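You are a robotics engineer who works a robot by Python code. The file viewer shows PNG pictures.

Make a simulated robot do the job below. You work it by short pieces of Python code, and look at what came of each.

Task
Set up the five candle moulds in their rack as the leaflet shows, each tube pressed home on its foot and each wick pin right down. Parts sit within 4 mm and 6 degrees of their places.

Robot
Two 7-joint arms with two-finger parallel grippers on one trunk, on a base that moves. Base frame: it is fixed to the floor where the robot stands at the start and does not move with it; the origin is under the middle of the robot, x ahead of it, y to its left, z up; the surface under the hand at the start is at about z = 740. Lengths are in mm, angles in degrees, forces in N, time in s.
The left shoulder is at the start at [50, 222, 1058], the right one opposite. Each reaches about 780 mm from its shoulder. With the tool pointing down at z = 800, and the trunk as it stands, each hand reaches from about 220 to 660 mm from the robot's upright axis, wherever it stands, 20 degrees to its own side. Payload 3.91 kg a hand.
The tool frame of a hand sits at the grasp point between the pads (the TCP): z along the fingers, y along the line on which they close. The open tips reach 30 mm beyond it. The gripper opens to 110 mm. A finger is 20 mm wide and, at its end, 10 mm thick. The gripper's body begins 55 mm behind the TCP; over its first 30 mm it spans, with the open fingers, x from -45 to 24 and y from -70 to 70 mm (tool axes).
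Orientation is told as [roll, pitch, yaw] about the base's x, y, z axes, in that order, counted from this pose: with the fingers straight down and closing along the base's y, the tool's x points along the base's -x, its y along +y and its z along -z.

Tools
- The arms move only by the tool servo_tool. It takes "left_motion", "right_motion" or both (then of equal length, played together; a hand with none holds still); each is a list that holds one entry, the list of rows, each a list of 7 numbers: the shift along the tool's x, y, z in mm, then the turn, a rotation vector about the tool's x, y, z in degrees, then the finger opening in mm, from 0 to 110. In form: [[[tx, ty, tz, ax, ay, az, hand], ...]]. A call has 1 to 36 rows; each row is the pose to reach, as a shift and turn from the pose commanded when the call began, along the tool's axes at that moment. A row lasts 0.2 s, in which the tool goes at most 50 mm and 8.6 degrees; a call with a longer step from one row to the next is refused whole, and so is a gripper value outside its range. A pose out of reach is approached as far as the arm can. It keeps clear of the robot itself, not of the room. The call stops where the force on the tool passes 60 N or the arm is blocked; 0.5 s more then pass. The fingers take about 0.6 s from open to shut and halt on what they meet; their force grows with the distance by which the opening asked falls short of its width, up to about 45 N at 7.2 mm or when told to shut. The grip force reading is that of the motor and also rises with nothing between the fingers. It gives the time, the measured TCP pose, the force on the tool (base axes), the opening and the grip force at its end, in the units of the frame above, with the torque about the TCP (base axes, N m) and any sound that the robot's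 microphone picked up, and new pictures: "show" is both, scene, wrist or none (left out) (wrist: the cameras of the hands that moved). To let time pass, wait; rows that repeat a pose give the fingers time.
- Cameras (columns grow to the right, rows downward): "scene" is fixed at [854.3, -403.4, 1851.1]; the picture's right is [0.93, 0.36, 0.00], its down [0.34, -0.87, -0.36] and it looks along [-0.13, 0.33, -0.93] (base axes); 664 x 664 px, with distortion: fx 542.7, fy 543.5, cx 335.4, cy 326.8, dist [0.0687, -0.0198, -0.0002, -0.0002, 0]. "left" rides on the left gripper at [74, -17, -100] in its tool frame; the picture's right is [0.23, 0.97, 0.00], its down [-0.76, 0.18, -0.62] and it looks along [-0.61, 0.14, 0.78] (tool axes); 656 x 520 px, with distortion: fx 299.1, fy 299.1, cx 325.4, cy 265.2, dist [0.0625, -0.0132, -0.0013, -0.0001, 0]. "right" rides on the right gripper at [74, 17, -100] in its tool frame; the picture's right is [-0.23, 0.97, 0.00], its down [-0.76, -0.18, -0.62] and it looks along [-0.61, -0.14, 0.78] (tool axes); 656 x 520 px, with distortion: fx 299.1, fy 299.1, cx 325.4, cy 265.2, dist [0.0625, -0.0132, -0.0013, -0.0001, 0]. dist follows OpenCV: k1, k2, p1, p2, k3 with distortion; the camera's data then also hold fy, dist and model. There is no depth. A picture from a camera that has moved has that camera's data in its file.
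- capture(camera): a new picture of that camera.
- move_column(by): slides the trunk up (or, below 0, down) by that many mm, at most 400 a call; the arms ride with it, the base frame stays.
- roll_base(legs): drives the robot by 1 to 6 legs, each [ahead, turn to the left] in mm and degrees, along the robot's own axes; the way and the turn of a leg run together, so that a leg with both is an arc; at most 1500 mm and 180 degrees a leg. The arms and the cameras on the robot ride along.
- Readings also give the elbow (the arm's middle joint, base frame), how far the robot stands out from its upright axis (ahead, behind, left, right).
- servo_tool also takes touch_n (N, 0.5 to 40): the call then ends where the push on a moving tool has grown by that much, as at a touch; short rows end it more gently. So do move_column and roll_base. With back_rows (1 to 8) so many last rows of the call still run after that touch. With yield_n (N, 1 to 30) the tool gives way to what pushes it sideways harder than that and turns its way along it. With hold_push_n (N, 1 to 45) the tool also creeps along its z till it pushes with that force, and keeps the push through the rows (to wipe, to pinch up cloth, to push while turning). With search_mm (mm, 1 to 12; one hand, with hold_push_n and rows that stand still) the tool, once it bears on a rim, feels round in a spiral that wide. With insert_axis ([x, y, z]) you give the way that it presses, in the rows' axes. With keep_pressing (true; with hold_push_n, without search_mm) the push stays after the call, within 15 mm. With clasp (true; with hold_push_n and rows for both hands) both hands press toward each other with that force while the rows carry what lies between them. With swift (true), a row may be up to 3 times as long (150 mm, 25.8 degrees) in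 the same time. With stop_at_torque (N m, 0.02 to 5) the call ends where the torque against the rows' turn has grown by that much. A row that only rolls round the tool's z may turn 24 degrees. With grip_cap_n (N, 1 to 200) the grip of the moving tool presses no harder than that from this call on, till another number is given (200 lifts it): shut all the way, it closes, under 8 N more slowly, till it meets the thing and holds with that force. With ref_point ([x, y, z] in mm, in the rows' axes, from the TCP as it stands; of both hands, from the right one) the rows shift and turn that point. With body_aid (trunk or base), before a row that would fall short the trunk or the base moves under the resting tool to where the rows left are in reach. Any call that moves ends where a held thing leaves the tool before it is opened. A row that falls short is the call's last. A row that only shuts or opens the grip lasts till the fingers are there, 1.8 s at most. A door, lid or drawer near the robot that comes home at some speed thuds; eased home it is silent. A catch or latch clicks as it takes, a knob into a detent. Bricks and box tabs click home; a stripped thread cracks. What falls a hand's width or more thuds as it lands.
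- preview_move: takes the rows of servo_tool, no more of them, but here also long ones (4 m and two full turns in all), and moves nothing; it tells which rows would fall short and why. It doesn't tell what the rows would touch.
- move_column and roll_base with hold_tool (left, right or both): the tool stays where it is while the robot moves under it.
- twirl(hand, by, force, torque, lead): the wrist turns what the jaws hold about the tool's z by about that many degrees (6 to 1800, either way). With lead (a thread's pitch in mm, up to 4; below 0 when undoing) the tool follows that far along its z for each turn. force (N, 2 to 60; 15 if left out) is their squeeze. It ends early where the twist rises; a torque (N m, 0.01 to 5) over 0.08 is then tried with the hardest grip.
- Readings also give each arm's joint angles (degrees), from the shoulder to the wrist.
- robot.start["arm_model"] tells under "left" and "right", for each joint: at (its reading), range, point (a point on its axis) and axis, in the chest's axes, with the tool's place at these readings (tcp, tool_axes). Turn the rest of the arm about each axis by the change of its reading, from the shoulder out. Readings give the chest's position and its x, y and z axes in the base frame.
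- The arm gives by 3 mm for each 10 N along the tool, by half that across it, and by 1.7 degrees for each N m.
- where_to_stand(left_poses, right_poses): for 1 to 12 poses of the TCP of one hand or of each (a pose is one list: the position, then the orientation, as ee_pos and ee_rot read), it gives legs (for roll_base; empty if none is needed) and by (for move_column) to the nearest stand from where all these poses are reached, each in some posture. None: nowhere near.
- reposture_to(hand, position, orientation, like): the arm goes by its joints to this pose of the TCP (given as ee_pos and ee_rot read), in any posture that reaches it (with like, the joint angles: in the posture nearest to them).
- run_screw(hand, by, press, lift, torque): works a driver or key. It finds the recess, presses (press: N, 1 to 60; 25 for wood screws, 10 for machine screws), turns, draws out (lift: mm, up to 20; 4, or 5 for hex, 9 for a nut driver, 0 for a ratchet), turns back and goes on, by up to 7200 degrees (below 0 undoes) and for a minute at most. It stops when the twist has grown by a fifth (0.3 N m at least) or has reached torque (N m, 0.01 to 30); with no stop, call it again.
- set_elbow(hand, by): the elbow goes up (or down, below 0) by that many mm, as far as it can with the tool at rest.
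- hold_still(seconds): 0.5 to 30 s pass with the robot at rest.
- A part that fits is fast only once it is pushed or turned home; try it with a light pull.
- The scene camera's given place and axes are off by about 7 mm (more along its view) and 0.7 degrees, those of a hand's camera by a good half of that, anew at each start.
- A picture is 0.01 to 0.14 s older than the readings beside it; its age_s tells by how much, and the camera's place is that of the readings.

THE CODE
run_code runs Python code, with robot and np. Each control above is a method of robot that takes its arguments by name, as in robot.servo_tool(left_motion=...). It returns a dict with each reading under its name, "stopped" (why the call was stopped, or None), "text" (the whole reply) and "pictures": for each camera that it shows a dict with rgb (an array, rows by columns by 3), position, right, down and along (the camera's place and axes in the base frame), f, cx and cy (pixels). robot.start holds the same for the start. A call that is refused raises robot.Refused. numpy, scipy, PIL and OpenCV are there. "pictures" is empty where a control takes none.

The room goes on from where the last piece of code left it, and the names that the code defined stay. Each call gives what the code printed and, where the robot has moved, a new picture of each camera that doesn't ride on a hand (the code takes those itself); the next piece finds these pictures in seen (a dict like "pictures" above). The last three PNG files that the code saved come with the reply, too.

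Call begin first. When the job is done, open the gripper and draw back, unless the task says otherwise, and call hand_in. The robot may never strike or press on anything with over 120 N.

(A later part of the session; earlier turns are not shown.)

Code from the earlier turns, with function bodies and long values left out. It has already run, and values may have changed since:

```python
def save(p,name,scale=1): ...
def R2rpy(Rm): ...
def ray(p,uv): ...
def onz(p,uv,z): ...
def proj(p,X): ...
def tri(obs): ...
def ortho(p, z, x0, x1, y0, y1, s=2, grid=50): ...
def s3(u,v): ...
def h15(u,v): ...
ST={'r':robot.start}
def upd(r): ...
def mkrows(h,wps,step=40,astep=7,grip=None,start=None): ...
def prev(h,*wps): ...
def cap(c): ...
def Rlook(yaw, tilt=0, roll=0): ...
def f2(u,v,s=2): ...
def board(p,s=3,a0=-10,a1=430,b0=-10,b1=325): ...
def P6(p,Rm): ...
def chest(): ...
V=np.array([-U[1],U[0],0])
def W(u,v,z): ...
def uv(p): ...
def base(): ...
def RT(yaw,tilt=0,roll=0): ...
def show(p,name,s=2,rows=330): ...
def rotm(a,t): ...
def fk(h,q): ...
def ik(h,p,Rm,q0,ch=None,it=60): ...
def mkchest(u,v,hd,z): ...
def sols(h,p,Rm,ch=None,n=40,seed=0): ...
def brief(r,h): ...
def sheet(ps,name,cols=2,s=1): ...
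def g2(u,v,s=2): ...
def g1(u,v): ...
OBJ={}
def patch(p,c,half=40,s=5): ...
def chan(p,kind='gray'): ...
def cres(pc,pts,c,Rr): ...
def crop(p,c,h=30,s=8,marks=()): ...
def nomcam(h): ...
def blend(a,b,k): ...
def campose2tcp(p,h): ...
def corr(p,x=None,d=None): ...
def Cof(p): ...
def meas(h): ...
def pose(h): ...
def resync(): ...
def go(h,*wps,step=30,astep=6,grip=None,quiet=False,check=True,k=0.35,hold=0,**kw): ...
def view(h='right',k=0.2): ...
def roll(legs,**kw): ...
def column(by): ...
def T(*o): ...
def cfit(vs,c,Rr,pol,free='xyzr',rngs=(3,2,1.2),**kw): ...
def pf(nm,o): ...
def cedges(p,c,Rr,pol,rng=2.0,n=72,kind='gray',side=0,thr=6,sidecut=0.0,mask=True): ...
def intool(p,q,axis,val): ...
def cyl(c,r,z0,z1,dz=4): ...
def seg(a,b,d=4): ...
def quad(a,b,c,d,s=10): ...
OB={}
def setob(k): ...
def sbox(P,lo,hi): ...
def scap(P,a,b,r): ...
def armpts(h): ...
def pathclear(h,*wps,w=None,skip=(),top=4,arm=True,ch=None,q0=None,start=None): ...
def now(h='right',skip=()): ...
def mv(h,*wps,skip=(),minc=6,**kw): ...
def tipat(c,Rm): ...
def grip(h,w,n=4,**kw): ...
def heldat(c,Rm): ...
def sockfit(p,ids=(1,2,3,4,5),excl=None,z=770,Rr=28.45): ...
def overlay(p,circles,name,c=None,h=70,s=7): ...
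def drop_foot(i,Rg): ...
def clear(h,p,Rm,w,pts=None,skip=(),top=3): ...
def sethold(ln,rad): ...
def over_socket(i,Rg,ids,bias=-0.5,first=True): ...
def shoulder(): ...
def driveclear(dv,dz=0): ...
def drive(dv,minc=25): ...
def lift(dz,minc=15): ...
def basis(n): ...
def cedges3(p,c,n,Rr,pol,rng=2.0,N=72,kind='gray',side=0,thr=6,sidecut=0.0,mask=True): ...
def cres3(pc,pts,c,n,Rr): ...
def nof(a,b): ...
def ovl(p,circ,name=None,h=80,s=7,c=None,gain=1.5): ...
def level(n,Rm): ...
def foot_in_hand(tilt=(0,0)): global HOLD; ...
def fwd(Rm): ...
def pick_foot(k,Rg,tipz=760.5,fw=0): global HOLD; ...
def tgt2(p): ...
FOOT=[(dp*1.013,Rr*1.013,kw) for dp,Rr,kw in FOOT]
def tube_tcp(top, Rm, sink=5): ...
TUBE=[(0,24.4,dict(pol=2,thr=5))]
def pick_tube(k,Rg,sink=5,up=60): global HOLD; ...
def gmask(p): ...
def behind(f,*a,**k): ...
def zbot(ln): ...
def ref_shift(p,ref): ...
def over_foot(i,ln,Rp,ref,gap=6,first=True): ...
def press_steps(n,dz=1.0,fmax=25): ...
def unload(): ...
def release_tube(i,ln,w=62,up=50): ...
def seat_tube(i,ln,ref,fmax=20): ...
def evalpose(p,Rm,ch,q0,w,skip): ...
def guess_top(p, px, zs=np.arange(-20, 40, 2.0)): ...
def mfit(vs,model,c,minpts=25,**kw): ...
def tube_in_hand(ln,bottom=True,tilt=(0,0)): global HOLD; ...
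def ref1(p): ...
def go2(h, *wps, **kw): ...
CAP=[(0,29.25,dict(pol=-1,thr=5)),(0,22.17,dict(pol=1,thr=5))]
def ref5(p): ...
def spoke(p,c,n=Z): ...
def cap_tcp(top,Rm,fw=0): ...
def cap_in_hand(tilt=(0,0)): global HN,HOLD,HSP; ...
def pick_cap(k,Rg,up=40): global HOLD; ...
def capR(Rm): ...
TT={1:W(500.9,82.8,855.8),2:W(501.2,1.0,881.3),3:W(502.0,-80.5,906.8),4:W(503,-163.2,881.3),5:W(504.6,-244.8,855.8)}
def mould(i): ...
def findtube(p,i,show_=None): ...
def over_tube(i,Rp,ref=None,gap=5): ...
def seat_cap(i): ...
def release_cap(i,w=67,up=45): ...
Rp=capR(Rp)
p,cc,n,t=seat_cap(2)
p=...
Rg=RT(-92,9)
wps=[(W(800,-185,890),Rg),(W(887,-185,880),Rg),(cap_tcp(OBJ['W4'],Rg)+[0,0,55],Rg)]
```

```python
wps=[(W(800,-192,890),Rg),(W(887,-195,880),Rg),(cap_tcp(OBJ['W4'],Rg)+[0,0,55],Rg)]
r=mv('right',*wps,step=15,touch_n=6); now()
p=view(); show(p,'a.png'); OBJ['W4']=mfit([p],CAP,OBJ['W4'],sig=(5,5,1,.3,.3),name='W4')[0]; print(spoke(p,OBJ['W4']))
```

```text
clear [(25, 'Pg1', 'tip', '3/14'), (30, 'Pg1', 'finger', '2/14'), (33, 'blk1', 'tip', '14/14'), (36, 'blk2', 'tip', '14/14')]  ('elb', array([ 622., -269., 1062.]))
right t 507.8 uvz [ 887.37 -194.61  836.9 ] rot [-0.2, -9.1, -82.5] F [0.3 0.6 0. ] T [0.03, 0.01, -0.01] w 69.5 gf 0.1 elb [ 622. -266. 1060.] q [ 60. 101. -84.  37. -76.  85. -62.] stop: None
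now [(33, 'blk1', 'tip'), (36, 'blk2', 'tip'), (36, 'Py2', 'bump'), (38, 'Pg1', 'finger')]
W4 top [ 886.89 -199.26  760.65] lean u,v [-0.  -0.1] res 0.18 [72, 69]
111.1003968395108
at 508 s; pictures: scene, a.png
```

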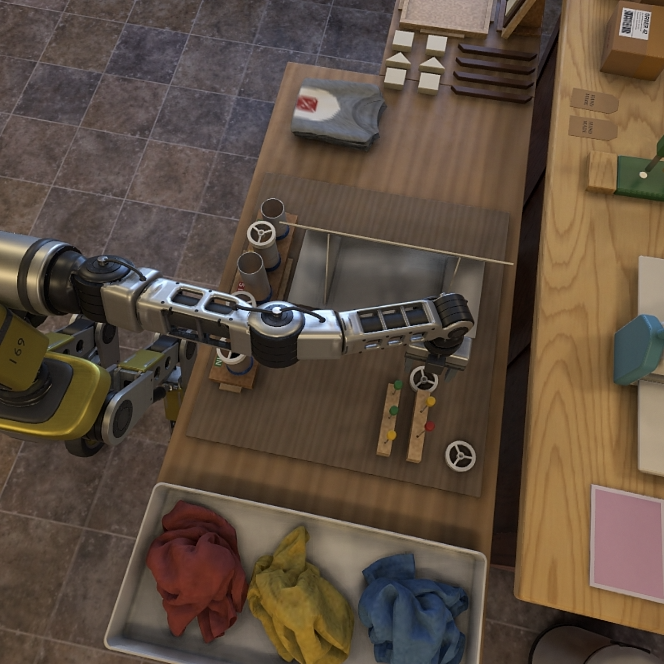

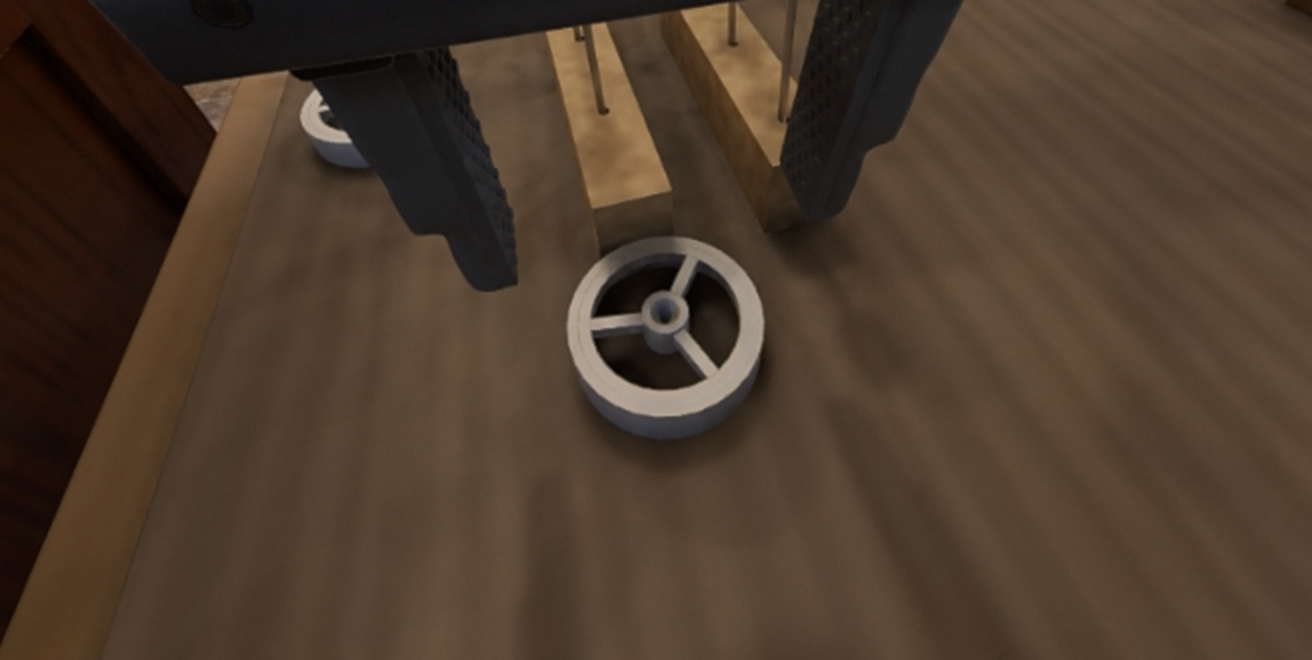

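```python
print('blk2 end',uv(onz(corr(p),g2(593,209),783)),uv(onz(corr(p),g2(671,190),783)),'blk1',uv(onz(corr(p),g2(772,166),783)))
k='W4'
mv('right',(cap_tcp(OBJ[k],Rg,1.5)+[0,0,20],Rg),skip=(k,),step=12,touch_n=6,quiet=True)
p=view(); cc,n=mfit([p],CAP,OBJ[k],sig=(5,5,1,.3,.3),name=k); OBJ[k]=cc
r=mv('right',(cap_tcp(cc,Rg,1.5),Rg),step=5,touch_n=5,skip=(k,))
r=grip('right',0,grip_cap_n=12,n=2); assert 55<r['right_width']<60.5
r=grip('right',0,grip_cap_n=30,n=2)
pg=pose('right'); HOLD=pg[1].T@(cc-pg[0]); OB.pop(k); sethold(12.5,29.3)
go('right',(pg[0]+[0,0,10]+6*V,Rg),step=4,quiet=True); cap_in_hand()
mv('right',(pg[0]+[0,0,55]+12*V,Rg),step=10,skip=('blk2',)); p,cc,n=cap_in_hand(); show(p,'a.png')
```

```text
blk2 end [ 901.18 -226.69  783.  ] [ 876.34 -227.06  783.  ] blk1 [ 842.41 -227.42  783.  ]
clear [(19, 'blk1', 'tip', '3/3'), (24, 'blk2', 'tip', '3/3'), (27, 'blk1', 'finger', '3/3'), (28, 'Pg1', 'body', '3/3')]  ('elb', array([ 623., -261., 1054.]))
W4 top [ 886.86 -200.16  760.64] lean u,v [-0.01 -0.08] res 0.21 [72, 70]
clear [(19, 'blk1', 'finger', '2/2'), (19, 'blk1', 'tip', '1/2'), (24, 'blk2', 'finger', '2/2'), (24, 'blk2', 'tip', '1/2')]  ('elb', array([ 624., -253., 1048.]))
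right t 511.1 uvz [ 887.29 -196.32  782.2 ] rot [-0.2, -9.1, -82.5] F [-0.9  1.   0.2] T [-0.01, -0.03, -0.02] w 69.5 gf 0.0 elb [ 623. -254. 1050.] q [  59.   97. -100.   34.  -62.   76.  -64.] stop: None
right t 512.5 uvz [ 887.27 -197.64  782.5 ] rot [-0.2, -8.8, -82.6] F [-0.1  0.9  0.8] T [0.01, 0.0, 0.0] w 57.2 gf 10.6 elb [ 623. -254. 1049.] q [  59.   97. -100.   34.  -61.   76.  -64.] stop: None
right t 513.0 uvz [ 887.35 -197.75  782.5 ] rot [-0.2, -8.8, -82.6] F [-0.4 -1.  -0.3] T [-0.01, -0.02, 0.0] w 57.0 gf 26.1 elb [ 623. -254. 1049.] q [  59.   97. -100.   34.  -61.   76.  -64.] stop: None
held cap top [ 886.53 -193.89  770.35] lean u,v [-0.11 -0.08] res 0.23 [72, 69]
   spoke 111.1 HOLD [ 0.34 -0.25 21.33]
clear [(26, 'blk1', 'tip', '1/4'), (27, 'blk1', 'held', '1/4'), (33, 'blk1', 'finger', '1/4'), (34, 'Pg1', 'bump', '1/4')]  ('elb', array([ 623., -263., 1061.]))
right t 516.4 uvz [ 888.33 -184.12  836.8 ] rot [0.4, -8.8, -82.1] F [-0.3 -0.  -0.4] T [-0.01, -0.04, 0.0] w 57.0 gf 25.7 elb [ 625. -269. 1056.] q [ 58. 101. -80.  37. -78.  86. -61.] stop: None
held cap top [ 886.96 -187.91  816.  ] lean u,v [-0.21 -0.11] res 0.23 [72, 70]
   spoke 111.4 HOLD [ 0.33 -0.2  21.36]
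at 516 s; pictures: scene, a.png
```

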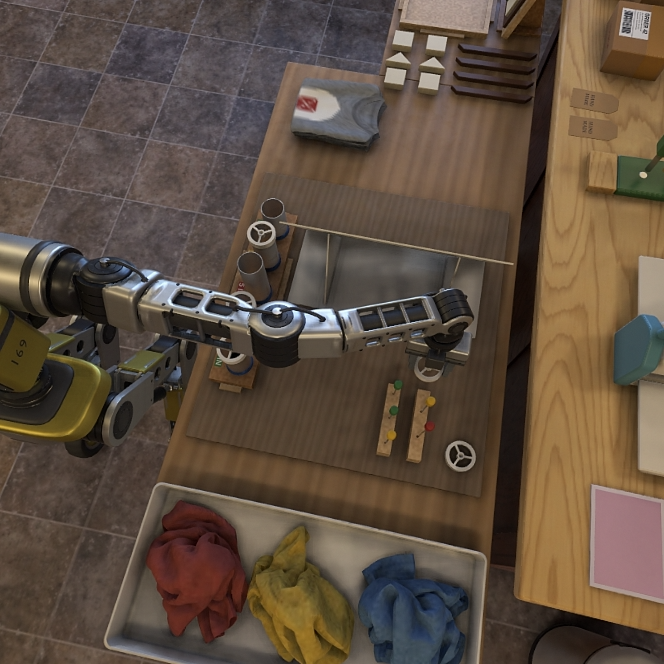

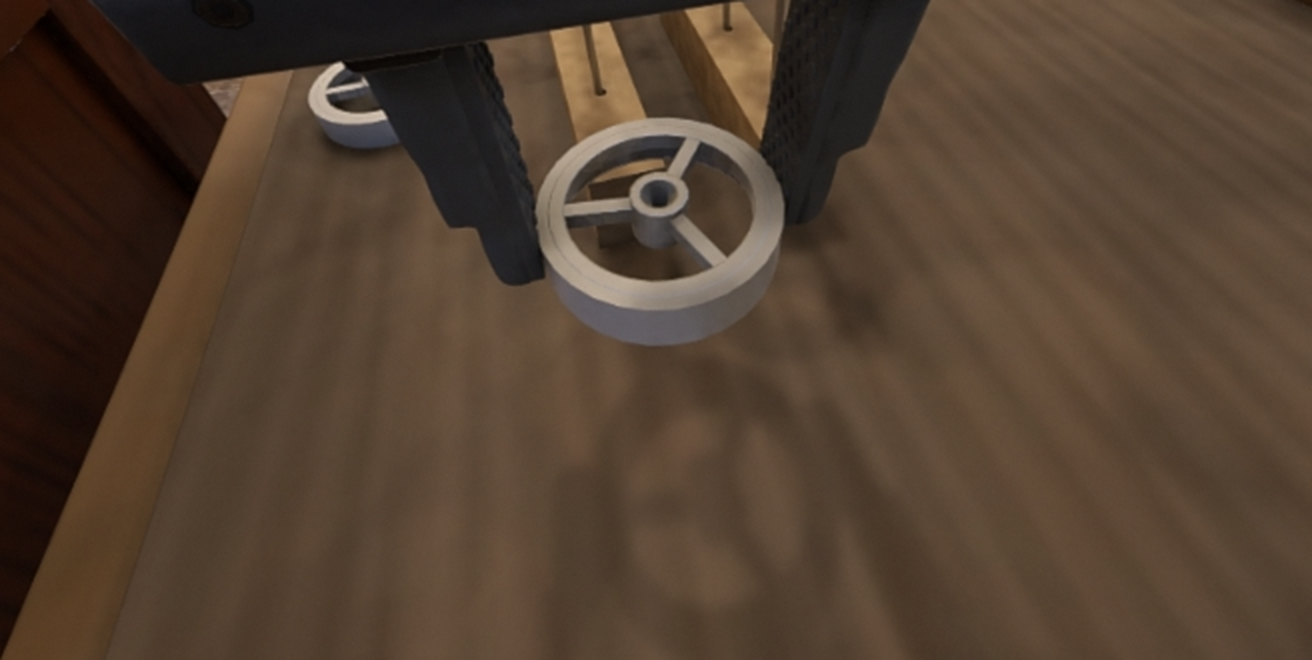

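```python
r=mv('right',(W(880,-190,880),Rg),(W(800,-192,885),Rg),(W(735,-205,885),Rg),step=20)
r=lift(175)
r=drive(-130)
Rp=capR(RT(-53,9)); print(R2rpy(Rp))
r=go2('right',(W(580,-230,1010),Rp),(W(465,-140,1000),Rp),(W(465,40,1000),Rp),(heldat(TT[1]+[0,0,100]+10*V,Rp),Rp),(heldat(TT[1]+[0,0,50],Rp),Rp),step=25); now()
p,cc,n=cap_in_hand(); t=findtube(p,1); TT[1]=np.r_[t[:2],TT[1][2]]; show(p,'b.png')
```

```text
clear [(18, 'Pg1', 'held', '7/14'), (32, 'Pg1', 'tip', '10/14'), (36, 'blk2', 'held', '1/14'), (37, 'Pg1', 'finger', '11/14')]  ('elb', array([ 561., -400., 1124.]))
right t 519.1 uvz [ 735.51 -205.64  885.3 ] rot [-0.1, -9.0, -82.7] F [ 0.4  0.1 -1.1] T [0.04, 0.0, 0.01] w 57.0 gf 26.3 elb [ 561. -397. 1126.] q [ 62. 132. -79.  97. -77.  86. -31.] stop: None
drive clear 40 ('board', 'cam')
chest [ 104.56 -293.24 1211.8 ] [-453.0, 29.0] None
shoulder [ 326.09 -241.21 1211.79]
drive clear 125 ('board', 'cam')
base u,v,head [ 107.2 -425.4   90.8] chest [ 105.   -423.14 1212.1 ] None [372.0, 293.0, 551.0, 689.0]
   > stops so far: 2
shoulder [ 326.5  -370.9  1212.12]
[ -0.04  -9.02 -43.12]
clear [(24, 'Ws2', 'held', '44/44'), (29, 'Ws2', 'tip', '44/44'), (30, 'Ts2', 'held', '44/44'), (35, 'Ts2', 'tip', '44/44')]  ('elb', array([ 537., -174., 1136.]))
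right t 530.3 uvz [499.24  87.26 928.6 ] rot [0.0, -8.8, -43.1] F [ 0.  -0.4  0.4] T [-0.04, 0.02, -0.02] w 57.0 gf 25.4 elb [ 537. -172. 1132.] q [  66.   48.  -68.   65. -109.   96.  -23.] stop: None
now [(25, 'Ws2', 'held'), (29, 'Ws2', 'tip'), (31, 'Ts2', 'held'), (36, 'Ts2', 'tip')]
held cap top [500.66  84.34 906.92] lean u,v [-0.05 -0.  ] res 0.2 [47, 62]
   spoke 29.6 HOLD [ 0.74  0.02 21.02]
tube 1 top [498.82  82.17 855.58] lean u,v [-0.19  0.24] res 0.17 [28, 25]
at 530 s; pictures: scene, b.png
```

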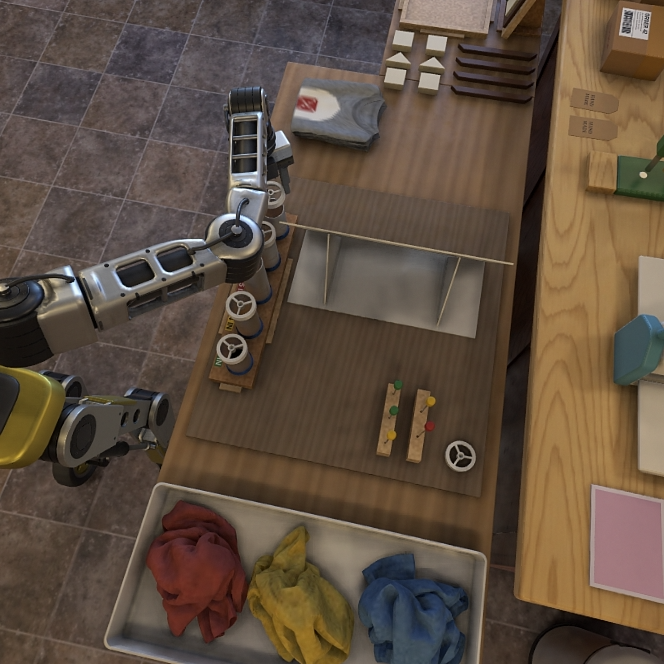

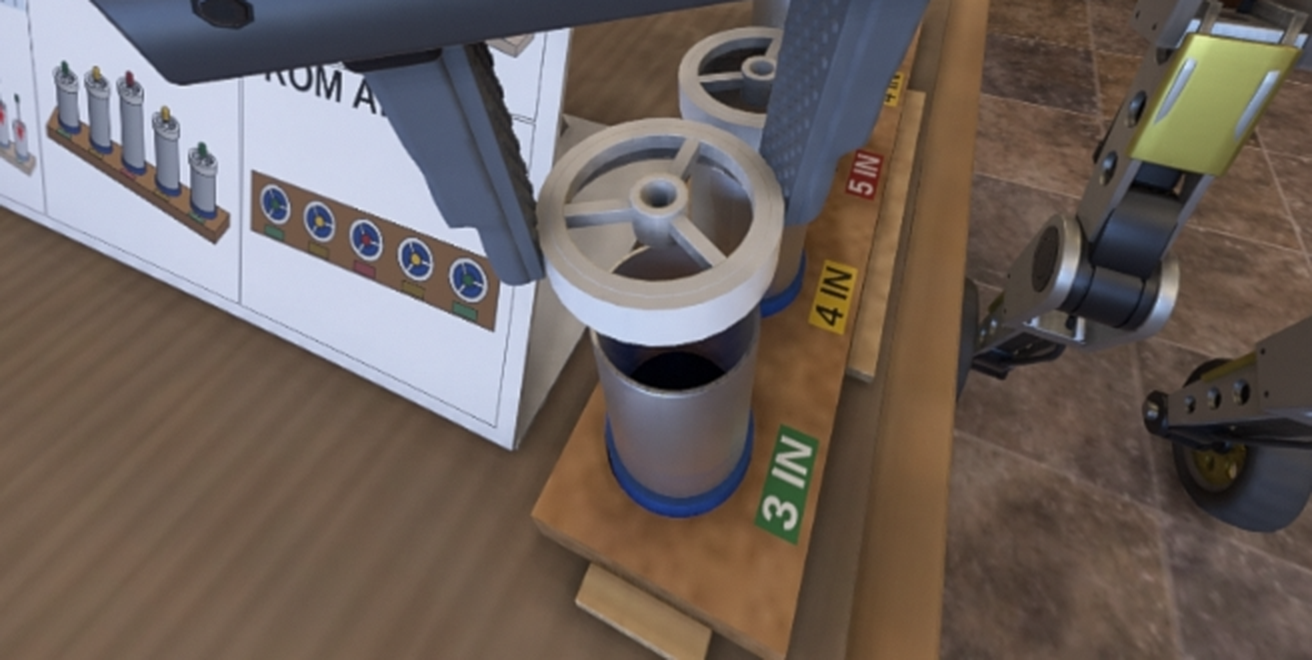

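```python
p,t=over_tube(1,Rp); now(skip=('Ts1',))
p,cc,n,t=seat_cap(1); show(p,'a.png')
if (cc-t)[2]<6.5:
    r=press_steps(6,1.0,6); p=release_cap(1); show(p,'b.png')
```

```text
clear [(22, 'Ws2', 'held', '3/3'), (26, 'Ws2', 'tip', '2/3'), (27, 'Ts2', 'held', '3/3'), (27, 'Ws2', 'finger', '3/3')]  ('elb', array([ 531., -173., 1122.]))
held cap top [499.23  82.12 872.79] lean u,v [-0.31 -0.02] res 0.19 [50, 63]
   spoke 30.1 HOLD [ 0.54 -0.15 21.34]
tube 1 top [499.25  81.31 855.84] lean u,v [ 0. -0.] res 0.06 [26]
err [-0.05 -0.81 -4.45]
held cap top [499.42  81.84 872.51] lean u,v [-0.34  0.17] res 0.19 [51, 64]
   spoke 30.0 HOLD [ 0.47 -0.15 21.43]
tube 1 top [499.14  81.76 855.84] lean u,v [ 0. -0.] res 0.02 [26]
err [-0.35 -0.04 -4.17]
now [(22, 'Ws2', 'held'), (26, 'Ws2', 'tip'), (27, 'Ts2', 'held'), (27, 'Ws2', 'finger')]
right t 534.7 uvz [498.52  85.36 880.8 ] rot [-0.3, -9.2, -43.1] F [ 0.1 -0.4  0.6] T [0.01, 0.03, 0.0] w 57.0 gf 25.0 elb [ 528. -173. 1118.] q [  62.   46.  -69.   61. -110.   90.  -24.] stop: stopped in row 11 (right hand): the force on the tool changed by as much as was asked; the commanded pose now lies on the row's line, as far along as the tool got
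held cap top [499.82  82.7  859.93] lean u,v [-0.25  0.2 ] res 0.22 [52, 69]
   spoke 30.1 HOLD [ 0.6  -0.15 21.23]
tube 1 top [499.74  82.96 855.8 ] lean u,v [-0. -0.] res 0.02 [26]
cap top above rim [ 0.08 -0.26  4.12]
0 z 880.9 F [ 0.3 -0.6  3.1] None []
1 z 880.8 F [ 0.9 -1.5  4.3] None []
2 z 880.8 F [ 1.  -1.3  6.6] None []
unload F [ 1.1 -1.   4.1]
unload F [ 0.9 -1.   2.6]
right t 539.5 uvz [497.58  85.21 880.5 ] rot [-0.2, -9.2, -43.1] F [-0.1  0.1  0.1] T [0.0, -0.04, 0.01] w 66.8 gf 0.2 elb [ 530. -168. 1118.] q [  62.   46.  -69.   61. -110.   90.  -24.] stop: None
cap 1 top [499.29  83.08 860.43] lean u,v [ 0.16 -0.25] res 0.14 [54, 70]
tube 1 top [499.79  84.09 859.22] lean u,v [0.71 0.02] res 0.17 [23, 25]
rel [-0.5  -1.01  1.21] spoke 30.2
at 541 s; pictures: scene, a.png, b.png
```

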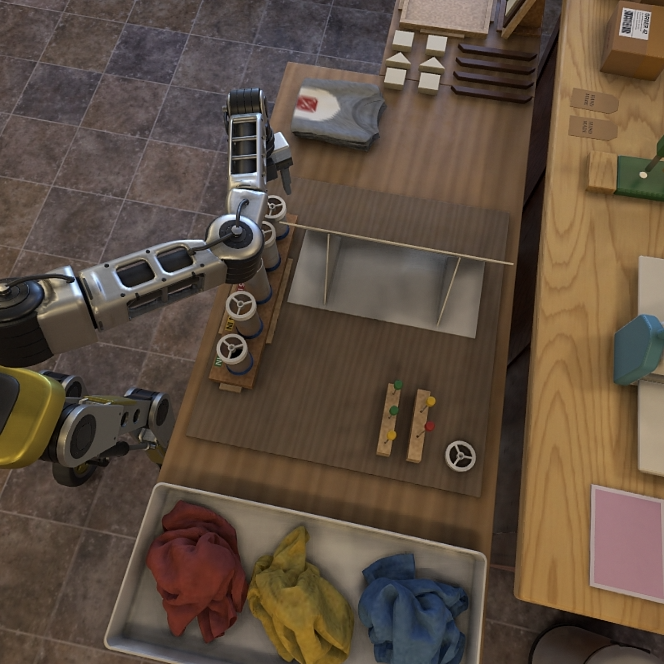

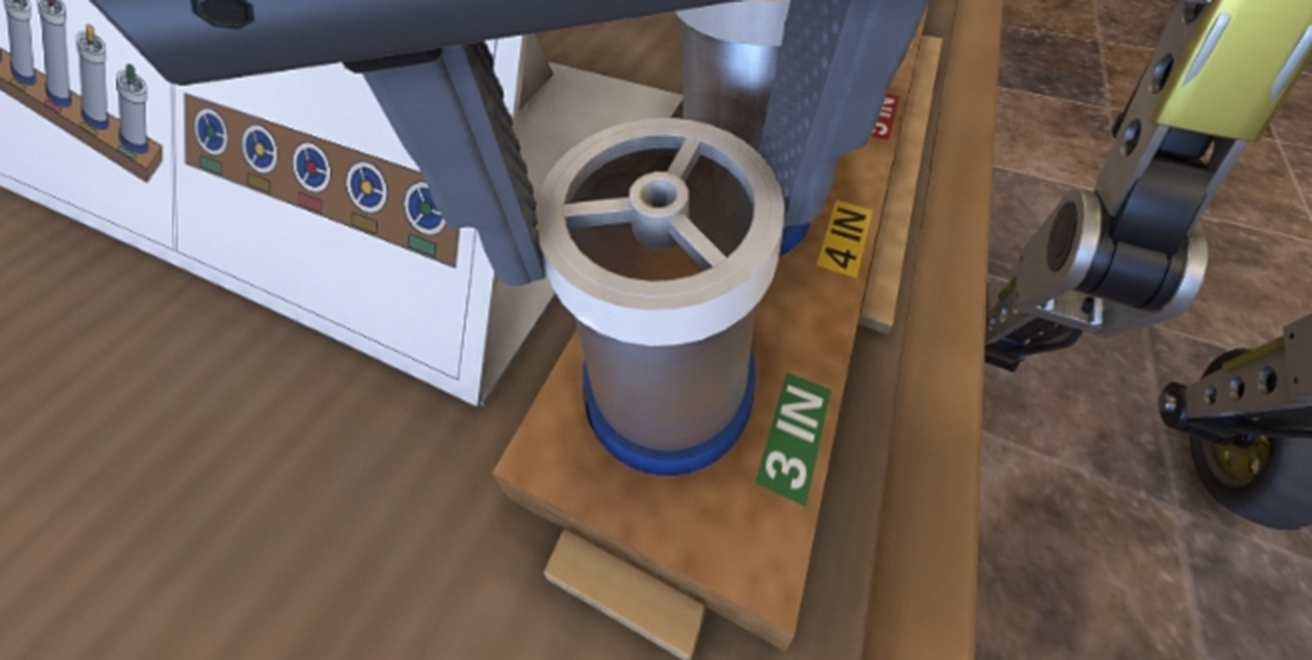

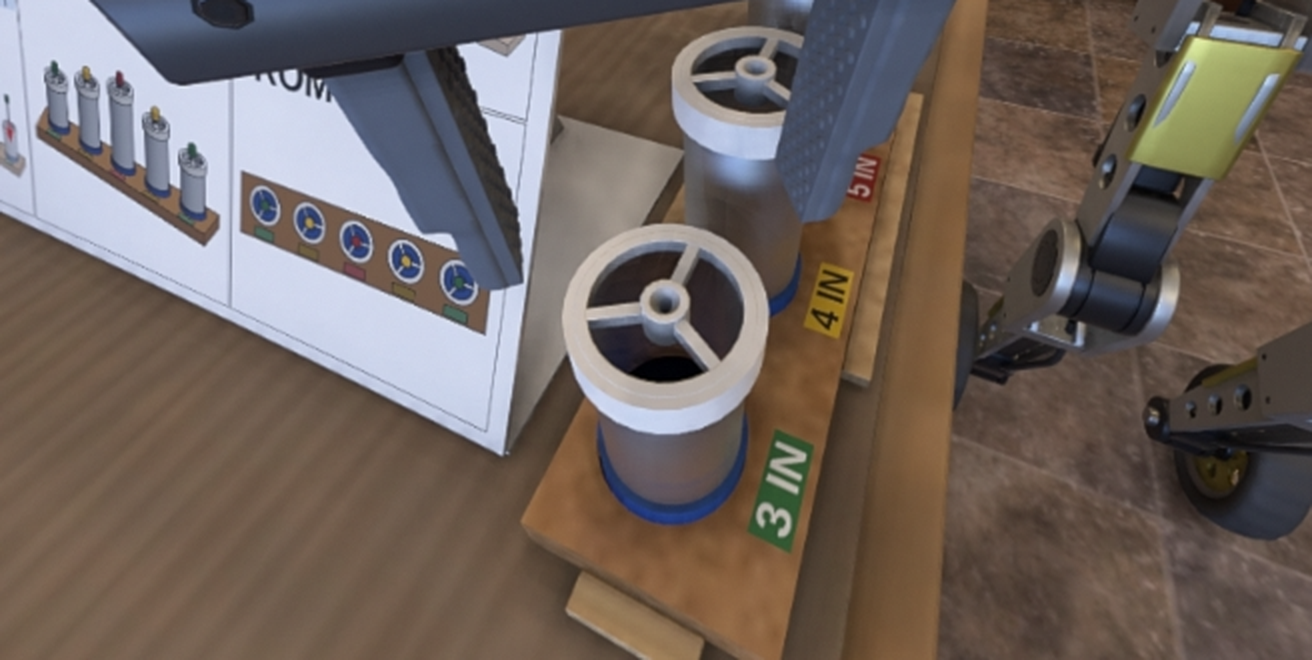

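```python
r=go2('right',(W(480,90,1000),Rp),(W(400,-20,1060),RT(-10,10)),(W(380,-50,1080),RT(20,10)),grip=74)
r=roll([[0,-2.5]])
r=drive(-690)
r=go2('right',(W(480,-850,1080),RT(0,20)),(W(600,-1000,1080),RT(-15,35)))
p=view(); save(p['rgb'][:330][::-1,::-1],'a.png',2)
save(ortho(corr(p),0,500,2200,-1800,-300,0.55,grid=200),'b.png')
```

```text
clear [(37, 'Ws2', 'tip', '1/22'), (43, 'Ts2', 'tip', '1/22'), (47, 'Ws1', 'tip', '1/22'), (53, 'Ts1', 'tip', '1/22')]  ('elb', array([ 579., -214., 1184.]))
right t 545.1 uvz [ 379.71  -50.43 1080.8 ] rot [0.3, -10.0, 29.6] F [0.  0.1 0.5] T [0.01, 0.0, 0.01] w 74.1 gf 0.1 elb [ 584. -221. 1207.] q [ 85.  64. -73. 123. -93. 108. -52.] stop: None
base u,v,head [ 104.  -419.2   88. ] chest [ 104.78 -422.69 1213.5 ] None [427.0, 293.0, 552.0, 546.0]
   > stops so far: 2
drive clear 150 ('board', 'tip')
base u,v,head [   81.8 -1110.2    88.1] chest [   83.55 -1108.25  1212.9 ] None [427.0, 293.0, 552.0, 546.0]
   > stops so far: 2
shoulder [  306.99 -1065.16  1212.88]
clear [(223, 'basket', 'tip', '5/23'), (249, 'basket', 'finger', '10/23'), (297, 'basket', 'body', '13/23'), (305, 'basket', 'cam', '15/23')] IKFAIL ('elb', array([  539., -1252.,  1206.]))
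Traceback (most recent call last):
  File "code95", line 5, in <module>
    r=go2('right',(W(480,-850,1080),RT(0,20)),(W(600,-1000,1080),RT(-15,35)))
  File "code76", line 8, in go2
    return mv(h,*cur,**kw)
  File "code31", line 61, in mv
    return go(h,*wps,**kw)
  File "code25", line 14, in go
    if 'every row is in reach' not in t: raise RuntimeError(t)
                                         ^^^^^^^^^^^^^^^^^^^^^
RuntimeError: right hand would fall short: row 9, 10, 11, 12 (row 9: joint 4 at its end (1 is at the shoulder); short by 27.0 mm and 3.0 degrees; the last pose is in reach with the trunk moved by -50.0 mm; with body_aid the robot looks for a place from which the rows are in reach)
at 550 s; pictures: scene
```

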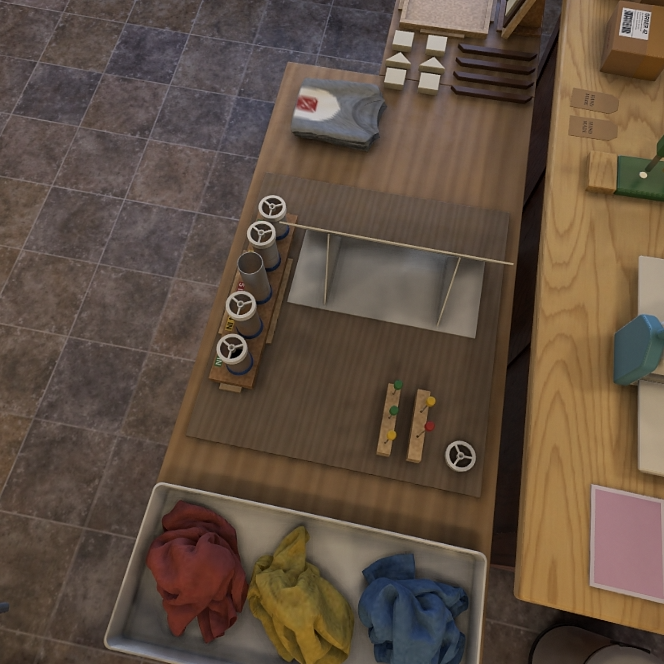

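```python
r=go2('right',(W(560,-820,1060),RT(0,15)),(W(700,-980,1060),RT(-5,25)))
p=view(); save(p['rgb'][:330][::-1,::-1],'a.png',2)
save(ortho(corr(p),0,500,2200,-1800,-300,0.55,grid=200),'b.png')
```

```text
clear [(203, 'basket', 'tip', '15/29'), (229, 'basket', 'finger', '16/29'), (280, 'basket', 'body', '18/29'), (288, 'basket', 'bump', '14/29')]  ('elb', array([  539., -1250.,  1246.]))
right t 553.4 uvz [ 700.73 -979.07 1060.5 ] rot [-0.1, -25.0, 4.8] F [ 0.1 -0.5 -0.3] T [0.04, 0.0, 0.04] w 74.1 gf 0.0 elb [  539. -1249.  1246.] q [  79.  131.  -82.  120. -109.   84.  -95.] stop: None
at 553 s; pictures: scene, a.png, b.png
```

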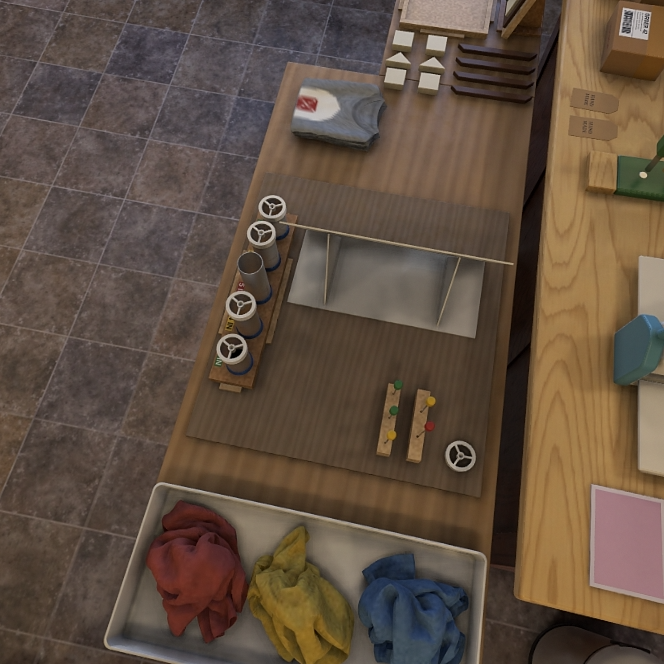

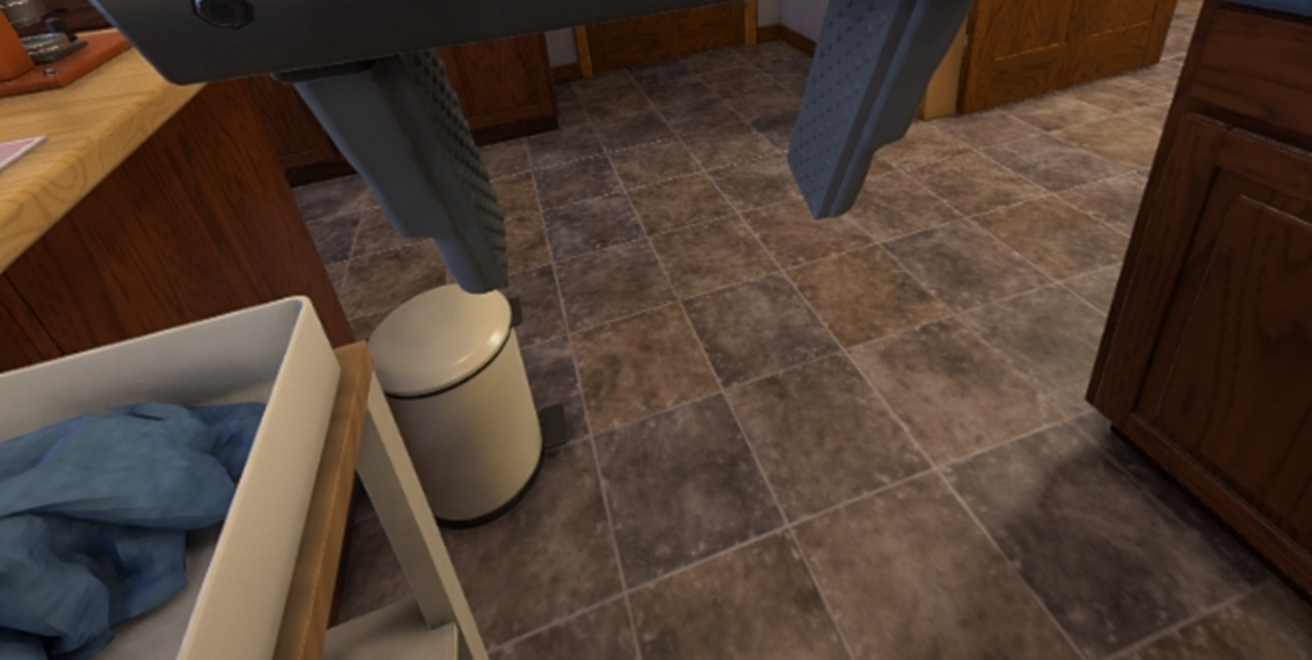

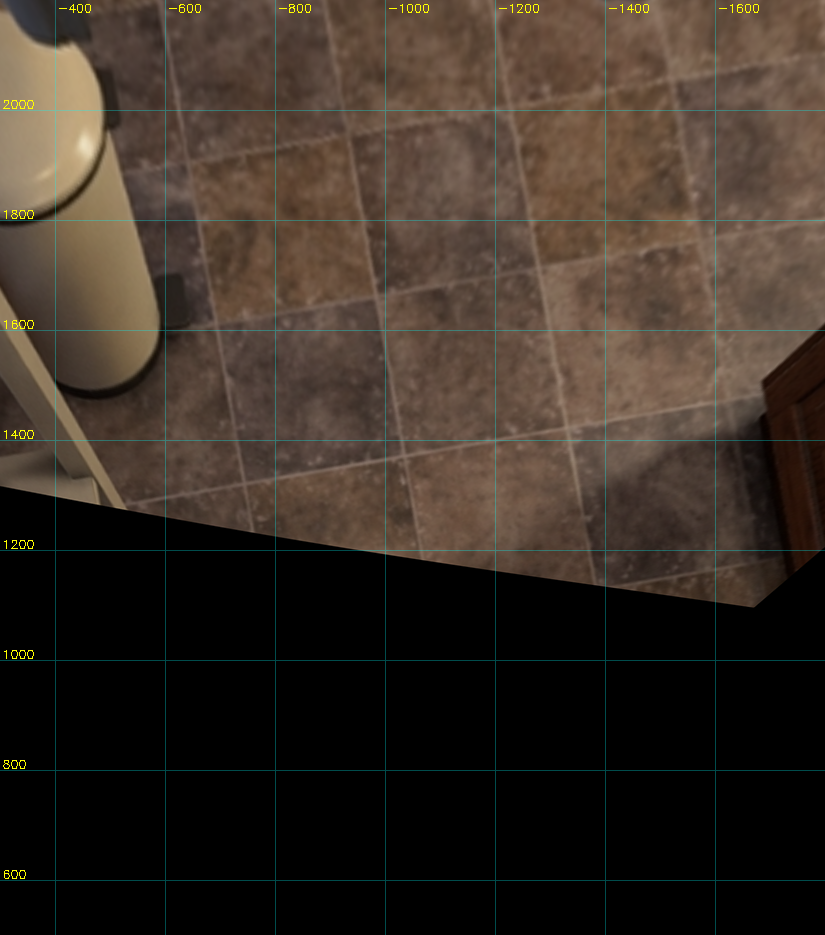

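```python
print('table end',uv(onz(corr(p),g2(368,342),740)),uv(onz(corr(p),g2(325,640),740)),'basket',uv(onz(corr(p),g2(305,299),825)),uv(onz(corr(p),g2(195,655),825)))
r=go2('right',(W(560,-820,1060),RT(0,15)),(W(420,-730,1060),RT(10,12)))
r=roll([[0,180-base()[2]]])
r=roll([[-400,0]])
```

```text
table end [1053.96 -785.7   740.  ] [ 827.49 -795.02  740.  ] basket [1018.73 -770.85  825.  ] [ 789.35 -778.58  825.  ]
clear [(203, 'basket', 'tip', '14/27'), (229, 'basket', 'finger', '13/27'), (280, 'basket', 'body', '11/27'), (288, 'basket', 'bump', '16/27')]  ('elb', array([ 579., -941., 1197.]))
right t 556.7 uvz [ 418.09 -730.15 1060.7 ] rot [-0.2, -12.1, 19.4] F [ 0.9 -0.2  0. ] T [0.03, 0.0, -0.02] w 74.1 gf 0.0 elb [ 578. -941. 1202.] q [ 82.  67. -75. 117. -99. 106. -54.] stop: None
base u,v,head [   82.4 -1109.6  -180. ] chest [   82.82 -1108.33  1216.3 ] None [447.0, 293.0, 552.0, 556.0]
   > stops so far: 2
base u,v,head [  484.6 -1110.9  -180. ] chest [  483.69 -1109.81  1216.2 ] None [447.0, 293.0, 552.0, 556.0]
   > stops so far: 2
at 564 s; pictures: scene
```

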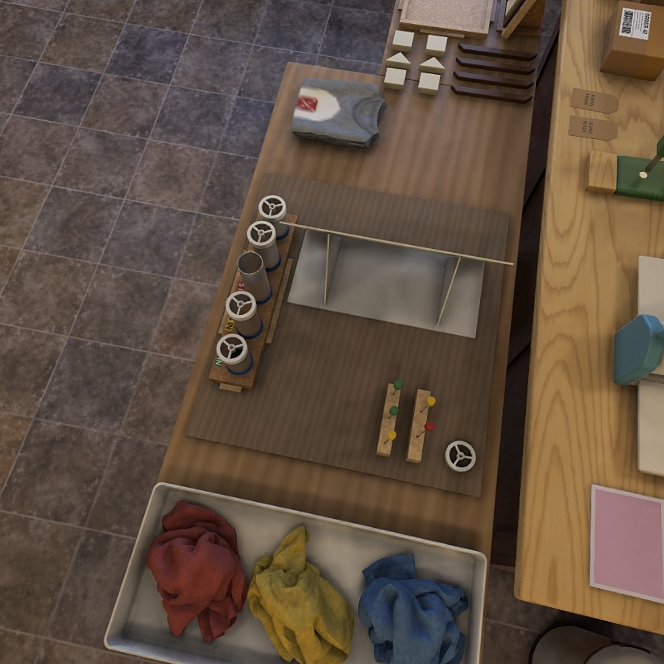

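```python
r=roll([[-420,0],[0,-15]]); print(shoulder()); brief(r,'right')
Rg=RT(92,15)
r=go2('right',(W(760,-620,1040),RT(95,12)),(W(950,-470,980),Rg)); now()
p=view(); show(p,'a.png'); OBJ['W5']=mfit([p],CAP,OBJ['W5'],sig=(5,5,1,.3,.3),name='W5')[0]; print(spoke(p,OBJ['W5']))
```

```text
base u,v,head [  909.  -1109.7   165. ] chest [  904.31 -1109.04  1215.6 ] None [447.0, 293.0, 552.0, 556.0]
   > stops so far: 2
[ 913.22 -881.65 1215.56]
right t 567.3 uvz [ 612.54 -695.19 1059.8 ] rot [0.0, -11.8, 96.6] F [-0.7  0.2 -0.1] T [-0.05, 0.04, 0.0] w 74.1 gf 0.0 elb [ 855. -591. 1205.] q [ 82.  67. -75. 117. -99. 106. -54.] stop: None
clear [(72, 'bench', 'tip', '29/29'), (89, 'bench', 'finger', '29/29'), (125, 'Pr', 'tip', '29/29'), (126, 'basket', 'tip', '29/29')]  ('elb', array([1152., -707., 1253.]))
right t 570.9 uvz [ 951.4  -470.86  982.5 ] rot [0.2, -14.9, 101.6] F [-1.3  0.5 -0.3] T [-0.02, 0.0, -0.03] w 74.1 gf 0.1 elb [1157. -709. 1255.] q [  77.  134.  -97.  110. -100.   62. -126.] stop: None
now [(72, 'bench', 'tip'), (89, 'bench', 'finger'), (126, 'Pr', 'tip'), (127, 'basket', 'tip')]
W5 top [ 980.56 -337.5   760.37] lean u,v [-0.01  0.04] res 0.08 [72, 71]
1.6166259778766383
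at 571 s; pictures: scene, a.png
```

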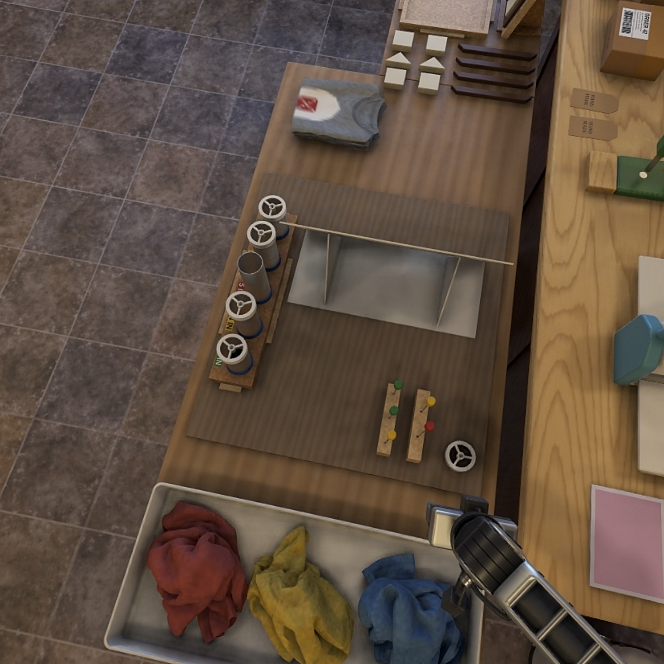

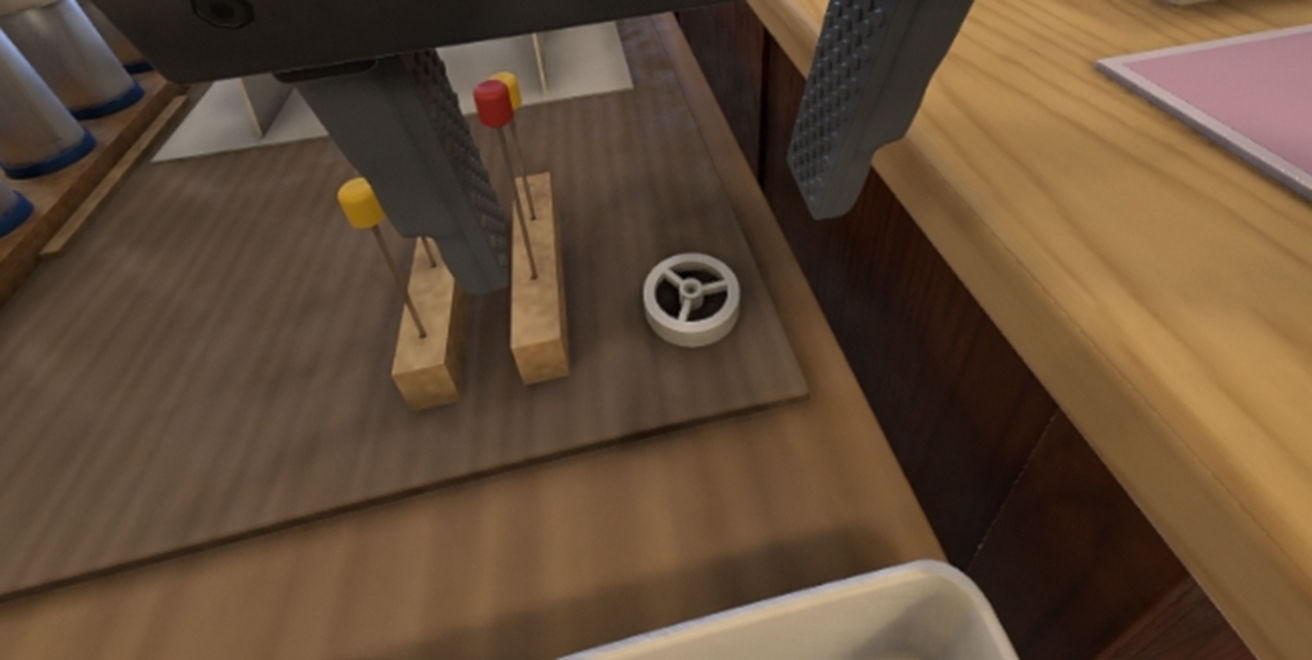

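```python
import inspect
print(CAP,TUBE,FOOT)
p=view(); show(p,'a.png')
```

```text
[(0, 29.25, {'pol': -1, 'thr': 5}), (0, 22.17, {'pol': 1, 'thr': 5})] [(0, 24.4, {'pol': 2, 'thr': 5})] [(0.0, 11.852099999999998, {'pol': 0, 'thr': 1}), (0.0, 21.678199999999997, {'pol': -1, 'kind': 'blue', 'thr': 3, 'side': 1, 'sidecut': 0.5}), (0.0, 21.678199999999997, {'pol': 0, 'kind': 'b', 'thr': 1, 'side': -1, 'sidecut': 0.0}), (10.332599999999998, 27.654899999999998, {'pol': 0, 'kind': 'b', 'thr': 1, 'side': -1, 'sidecut': 0.5})]
at 571 s; pictures: a.png
```

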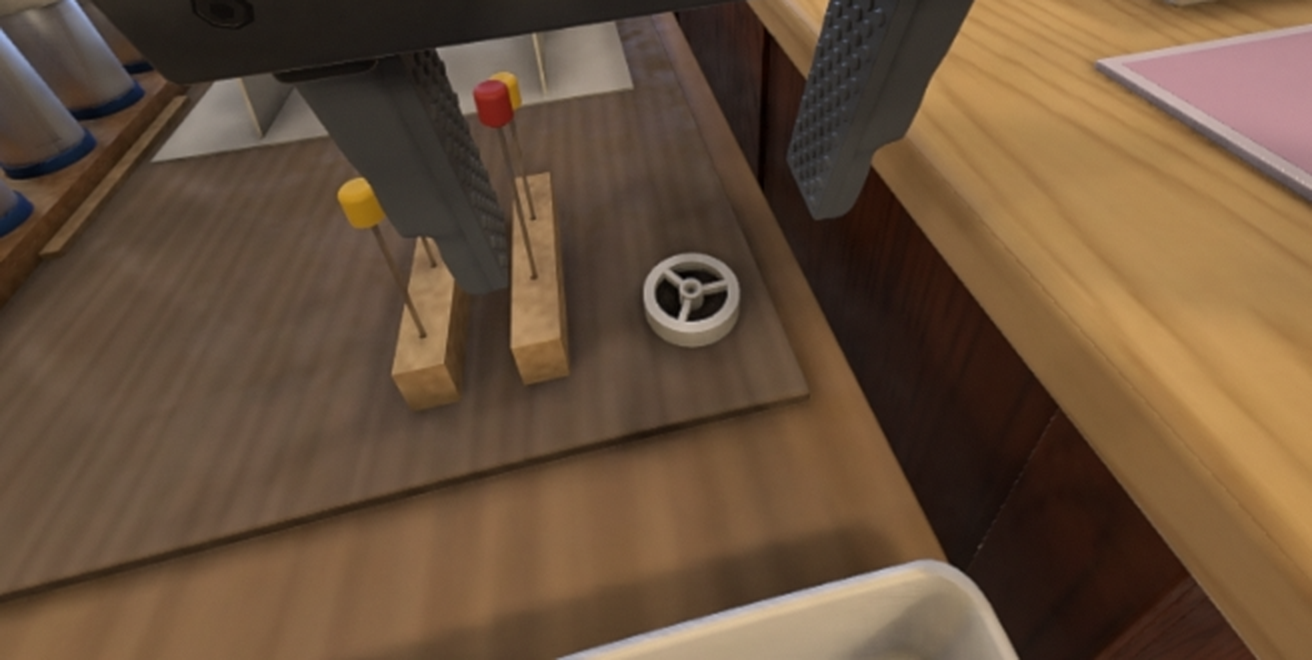

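```python
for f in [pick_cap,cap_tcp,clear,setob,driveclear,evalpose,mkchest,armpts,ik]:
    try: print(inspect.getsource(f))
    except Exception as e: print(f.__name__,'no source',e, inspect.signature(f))
for k in ['bench','basket','shirt']:
    q=np.array([uv(x) for x in OB[k]]); print(k,len(q),q.min(0),q.max(0))
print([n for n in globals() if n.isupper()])
```

```text
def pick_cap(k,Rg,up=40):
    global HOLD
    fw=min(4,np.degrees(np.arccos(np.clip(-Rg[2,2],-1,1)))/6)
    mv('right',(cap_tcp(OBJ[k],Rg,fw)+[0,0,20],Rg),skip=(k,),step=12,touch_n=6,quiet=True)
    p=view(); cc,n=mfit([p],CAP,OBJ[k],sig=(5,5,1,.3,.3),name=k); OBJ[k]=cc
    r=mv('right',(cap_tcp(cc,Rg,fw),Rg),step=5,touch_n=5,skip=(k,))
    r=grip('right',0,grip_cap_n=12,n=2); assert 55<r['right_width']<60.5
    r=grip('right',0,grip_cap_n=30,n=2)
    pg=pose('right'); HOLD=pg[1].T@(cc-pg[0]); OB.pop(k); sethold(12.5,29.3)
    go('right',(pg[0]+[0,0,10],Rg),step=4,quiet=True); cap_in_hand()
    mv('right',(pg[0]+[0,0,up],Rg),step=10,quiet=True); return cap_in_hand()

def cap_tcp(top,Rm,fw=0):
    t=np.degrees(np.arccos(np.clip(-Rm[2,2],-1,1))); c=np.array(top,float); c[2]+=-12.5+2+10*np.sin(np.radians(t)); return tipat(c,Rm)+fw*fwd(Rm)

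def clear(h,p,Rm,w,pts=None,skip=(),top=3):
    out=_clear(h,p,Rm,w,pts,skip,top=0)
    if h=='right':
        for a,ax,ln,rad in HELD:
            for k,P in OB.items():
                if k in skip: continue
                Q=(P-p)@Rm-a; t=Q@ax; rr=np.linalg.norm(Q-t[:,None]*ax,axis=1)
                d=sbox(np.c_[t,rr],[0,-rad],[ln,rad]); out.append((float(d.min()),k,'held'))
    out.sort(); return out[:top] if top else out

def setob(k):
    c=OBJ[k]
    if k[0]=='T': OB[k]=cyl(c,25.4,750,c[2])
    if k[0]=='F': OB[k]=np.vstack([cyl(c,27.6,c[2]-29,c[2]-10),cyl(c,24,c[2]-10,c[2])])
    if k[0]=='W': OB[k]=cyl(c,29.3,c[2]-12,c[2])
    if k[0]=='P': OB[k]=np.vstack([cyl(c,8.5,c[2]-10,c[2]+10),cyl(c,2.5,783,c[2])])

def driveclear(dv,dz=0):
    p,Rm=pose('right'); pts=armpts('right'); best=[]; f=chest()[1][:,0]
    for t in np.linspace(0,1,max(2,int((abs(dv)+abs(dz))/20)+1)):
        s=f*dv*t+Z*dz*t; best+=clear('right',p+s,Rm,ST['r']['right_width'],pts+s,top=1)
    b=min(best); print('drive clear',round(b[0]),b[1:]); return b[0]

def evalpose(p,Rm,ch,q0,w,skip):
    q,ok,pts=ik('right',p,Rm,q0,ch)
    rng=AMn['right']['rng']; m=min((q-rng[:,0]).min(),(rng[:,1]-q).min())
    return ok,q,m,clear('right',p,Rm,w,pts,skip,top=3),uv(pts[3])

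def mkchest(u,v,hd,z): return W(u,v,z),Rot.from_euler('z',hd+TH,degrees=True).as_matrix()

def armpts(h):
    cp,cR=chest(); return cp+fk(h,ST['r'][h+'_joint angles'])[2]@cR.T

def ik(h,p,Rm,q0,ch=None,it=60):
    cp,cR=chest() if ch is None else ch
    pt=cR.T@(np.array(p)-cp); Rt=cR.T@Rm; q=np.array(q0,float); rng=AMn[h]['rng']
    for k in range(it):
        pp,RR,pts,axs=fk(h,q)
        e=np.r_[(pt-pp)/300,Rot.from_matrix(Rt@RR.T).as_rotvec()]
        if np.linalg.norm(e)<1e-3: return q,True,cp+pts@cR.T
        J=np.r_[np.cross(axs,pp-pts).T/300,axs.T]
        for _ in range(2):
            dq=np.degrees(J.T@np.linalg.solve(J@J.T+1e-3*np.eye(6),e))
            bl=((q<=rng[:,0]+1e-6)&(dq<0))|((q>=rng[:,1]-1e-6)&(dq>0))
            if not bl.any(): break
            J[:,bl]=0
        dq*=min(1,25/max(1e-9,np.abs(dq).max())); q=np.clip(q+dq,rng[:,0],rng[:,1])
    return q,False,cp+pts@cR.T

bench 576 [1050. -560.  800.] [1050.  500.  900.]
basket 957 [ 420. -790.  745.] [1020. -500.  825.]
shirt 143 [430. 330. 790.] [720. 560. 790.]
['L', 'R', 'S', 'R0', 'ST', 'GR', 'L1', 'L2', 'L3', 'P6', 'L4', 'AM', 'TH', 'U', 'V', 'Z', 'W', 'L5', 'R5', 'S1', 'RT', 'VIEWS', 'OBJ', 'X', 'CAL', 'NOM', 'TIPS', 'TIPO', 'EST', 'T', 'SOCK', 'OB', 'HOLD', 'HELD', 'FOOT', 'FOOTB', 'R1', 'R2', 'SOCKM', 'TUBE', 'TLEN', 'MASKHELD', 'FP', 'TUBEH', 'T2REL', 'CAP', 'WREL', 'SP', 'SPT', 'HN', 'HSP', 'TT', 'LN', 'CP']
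at 571 s; pictures: none, as the robot has not moved
```

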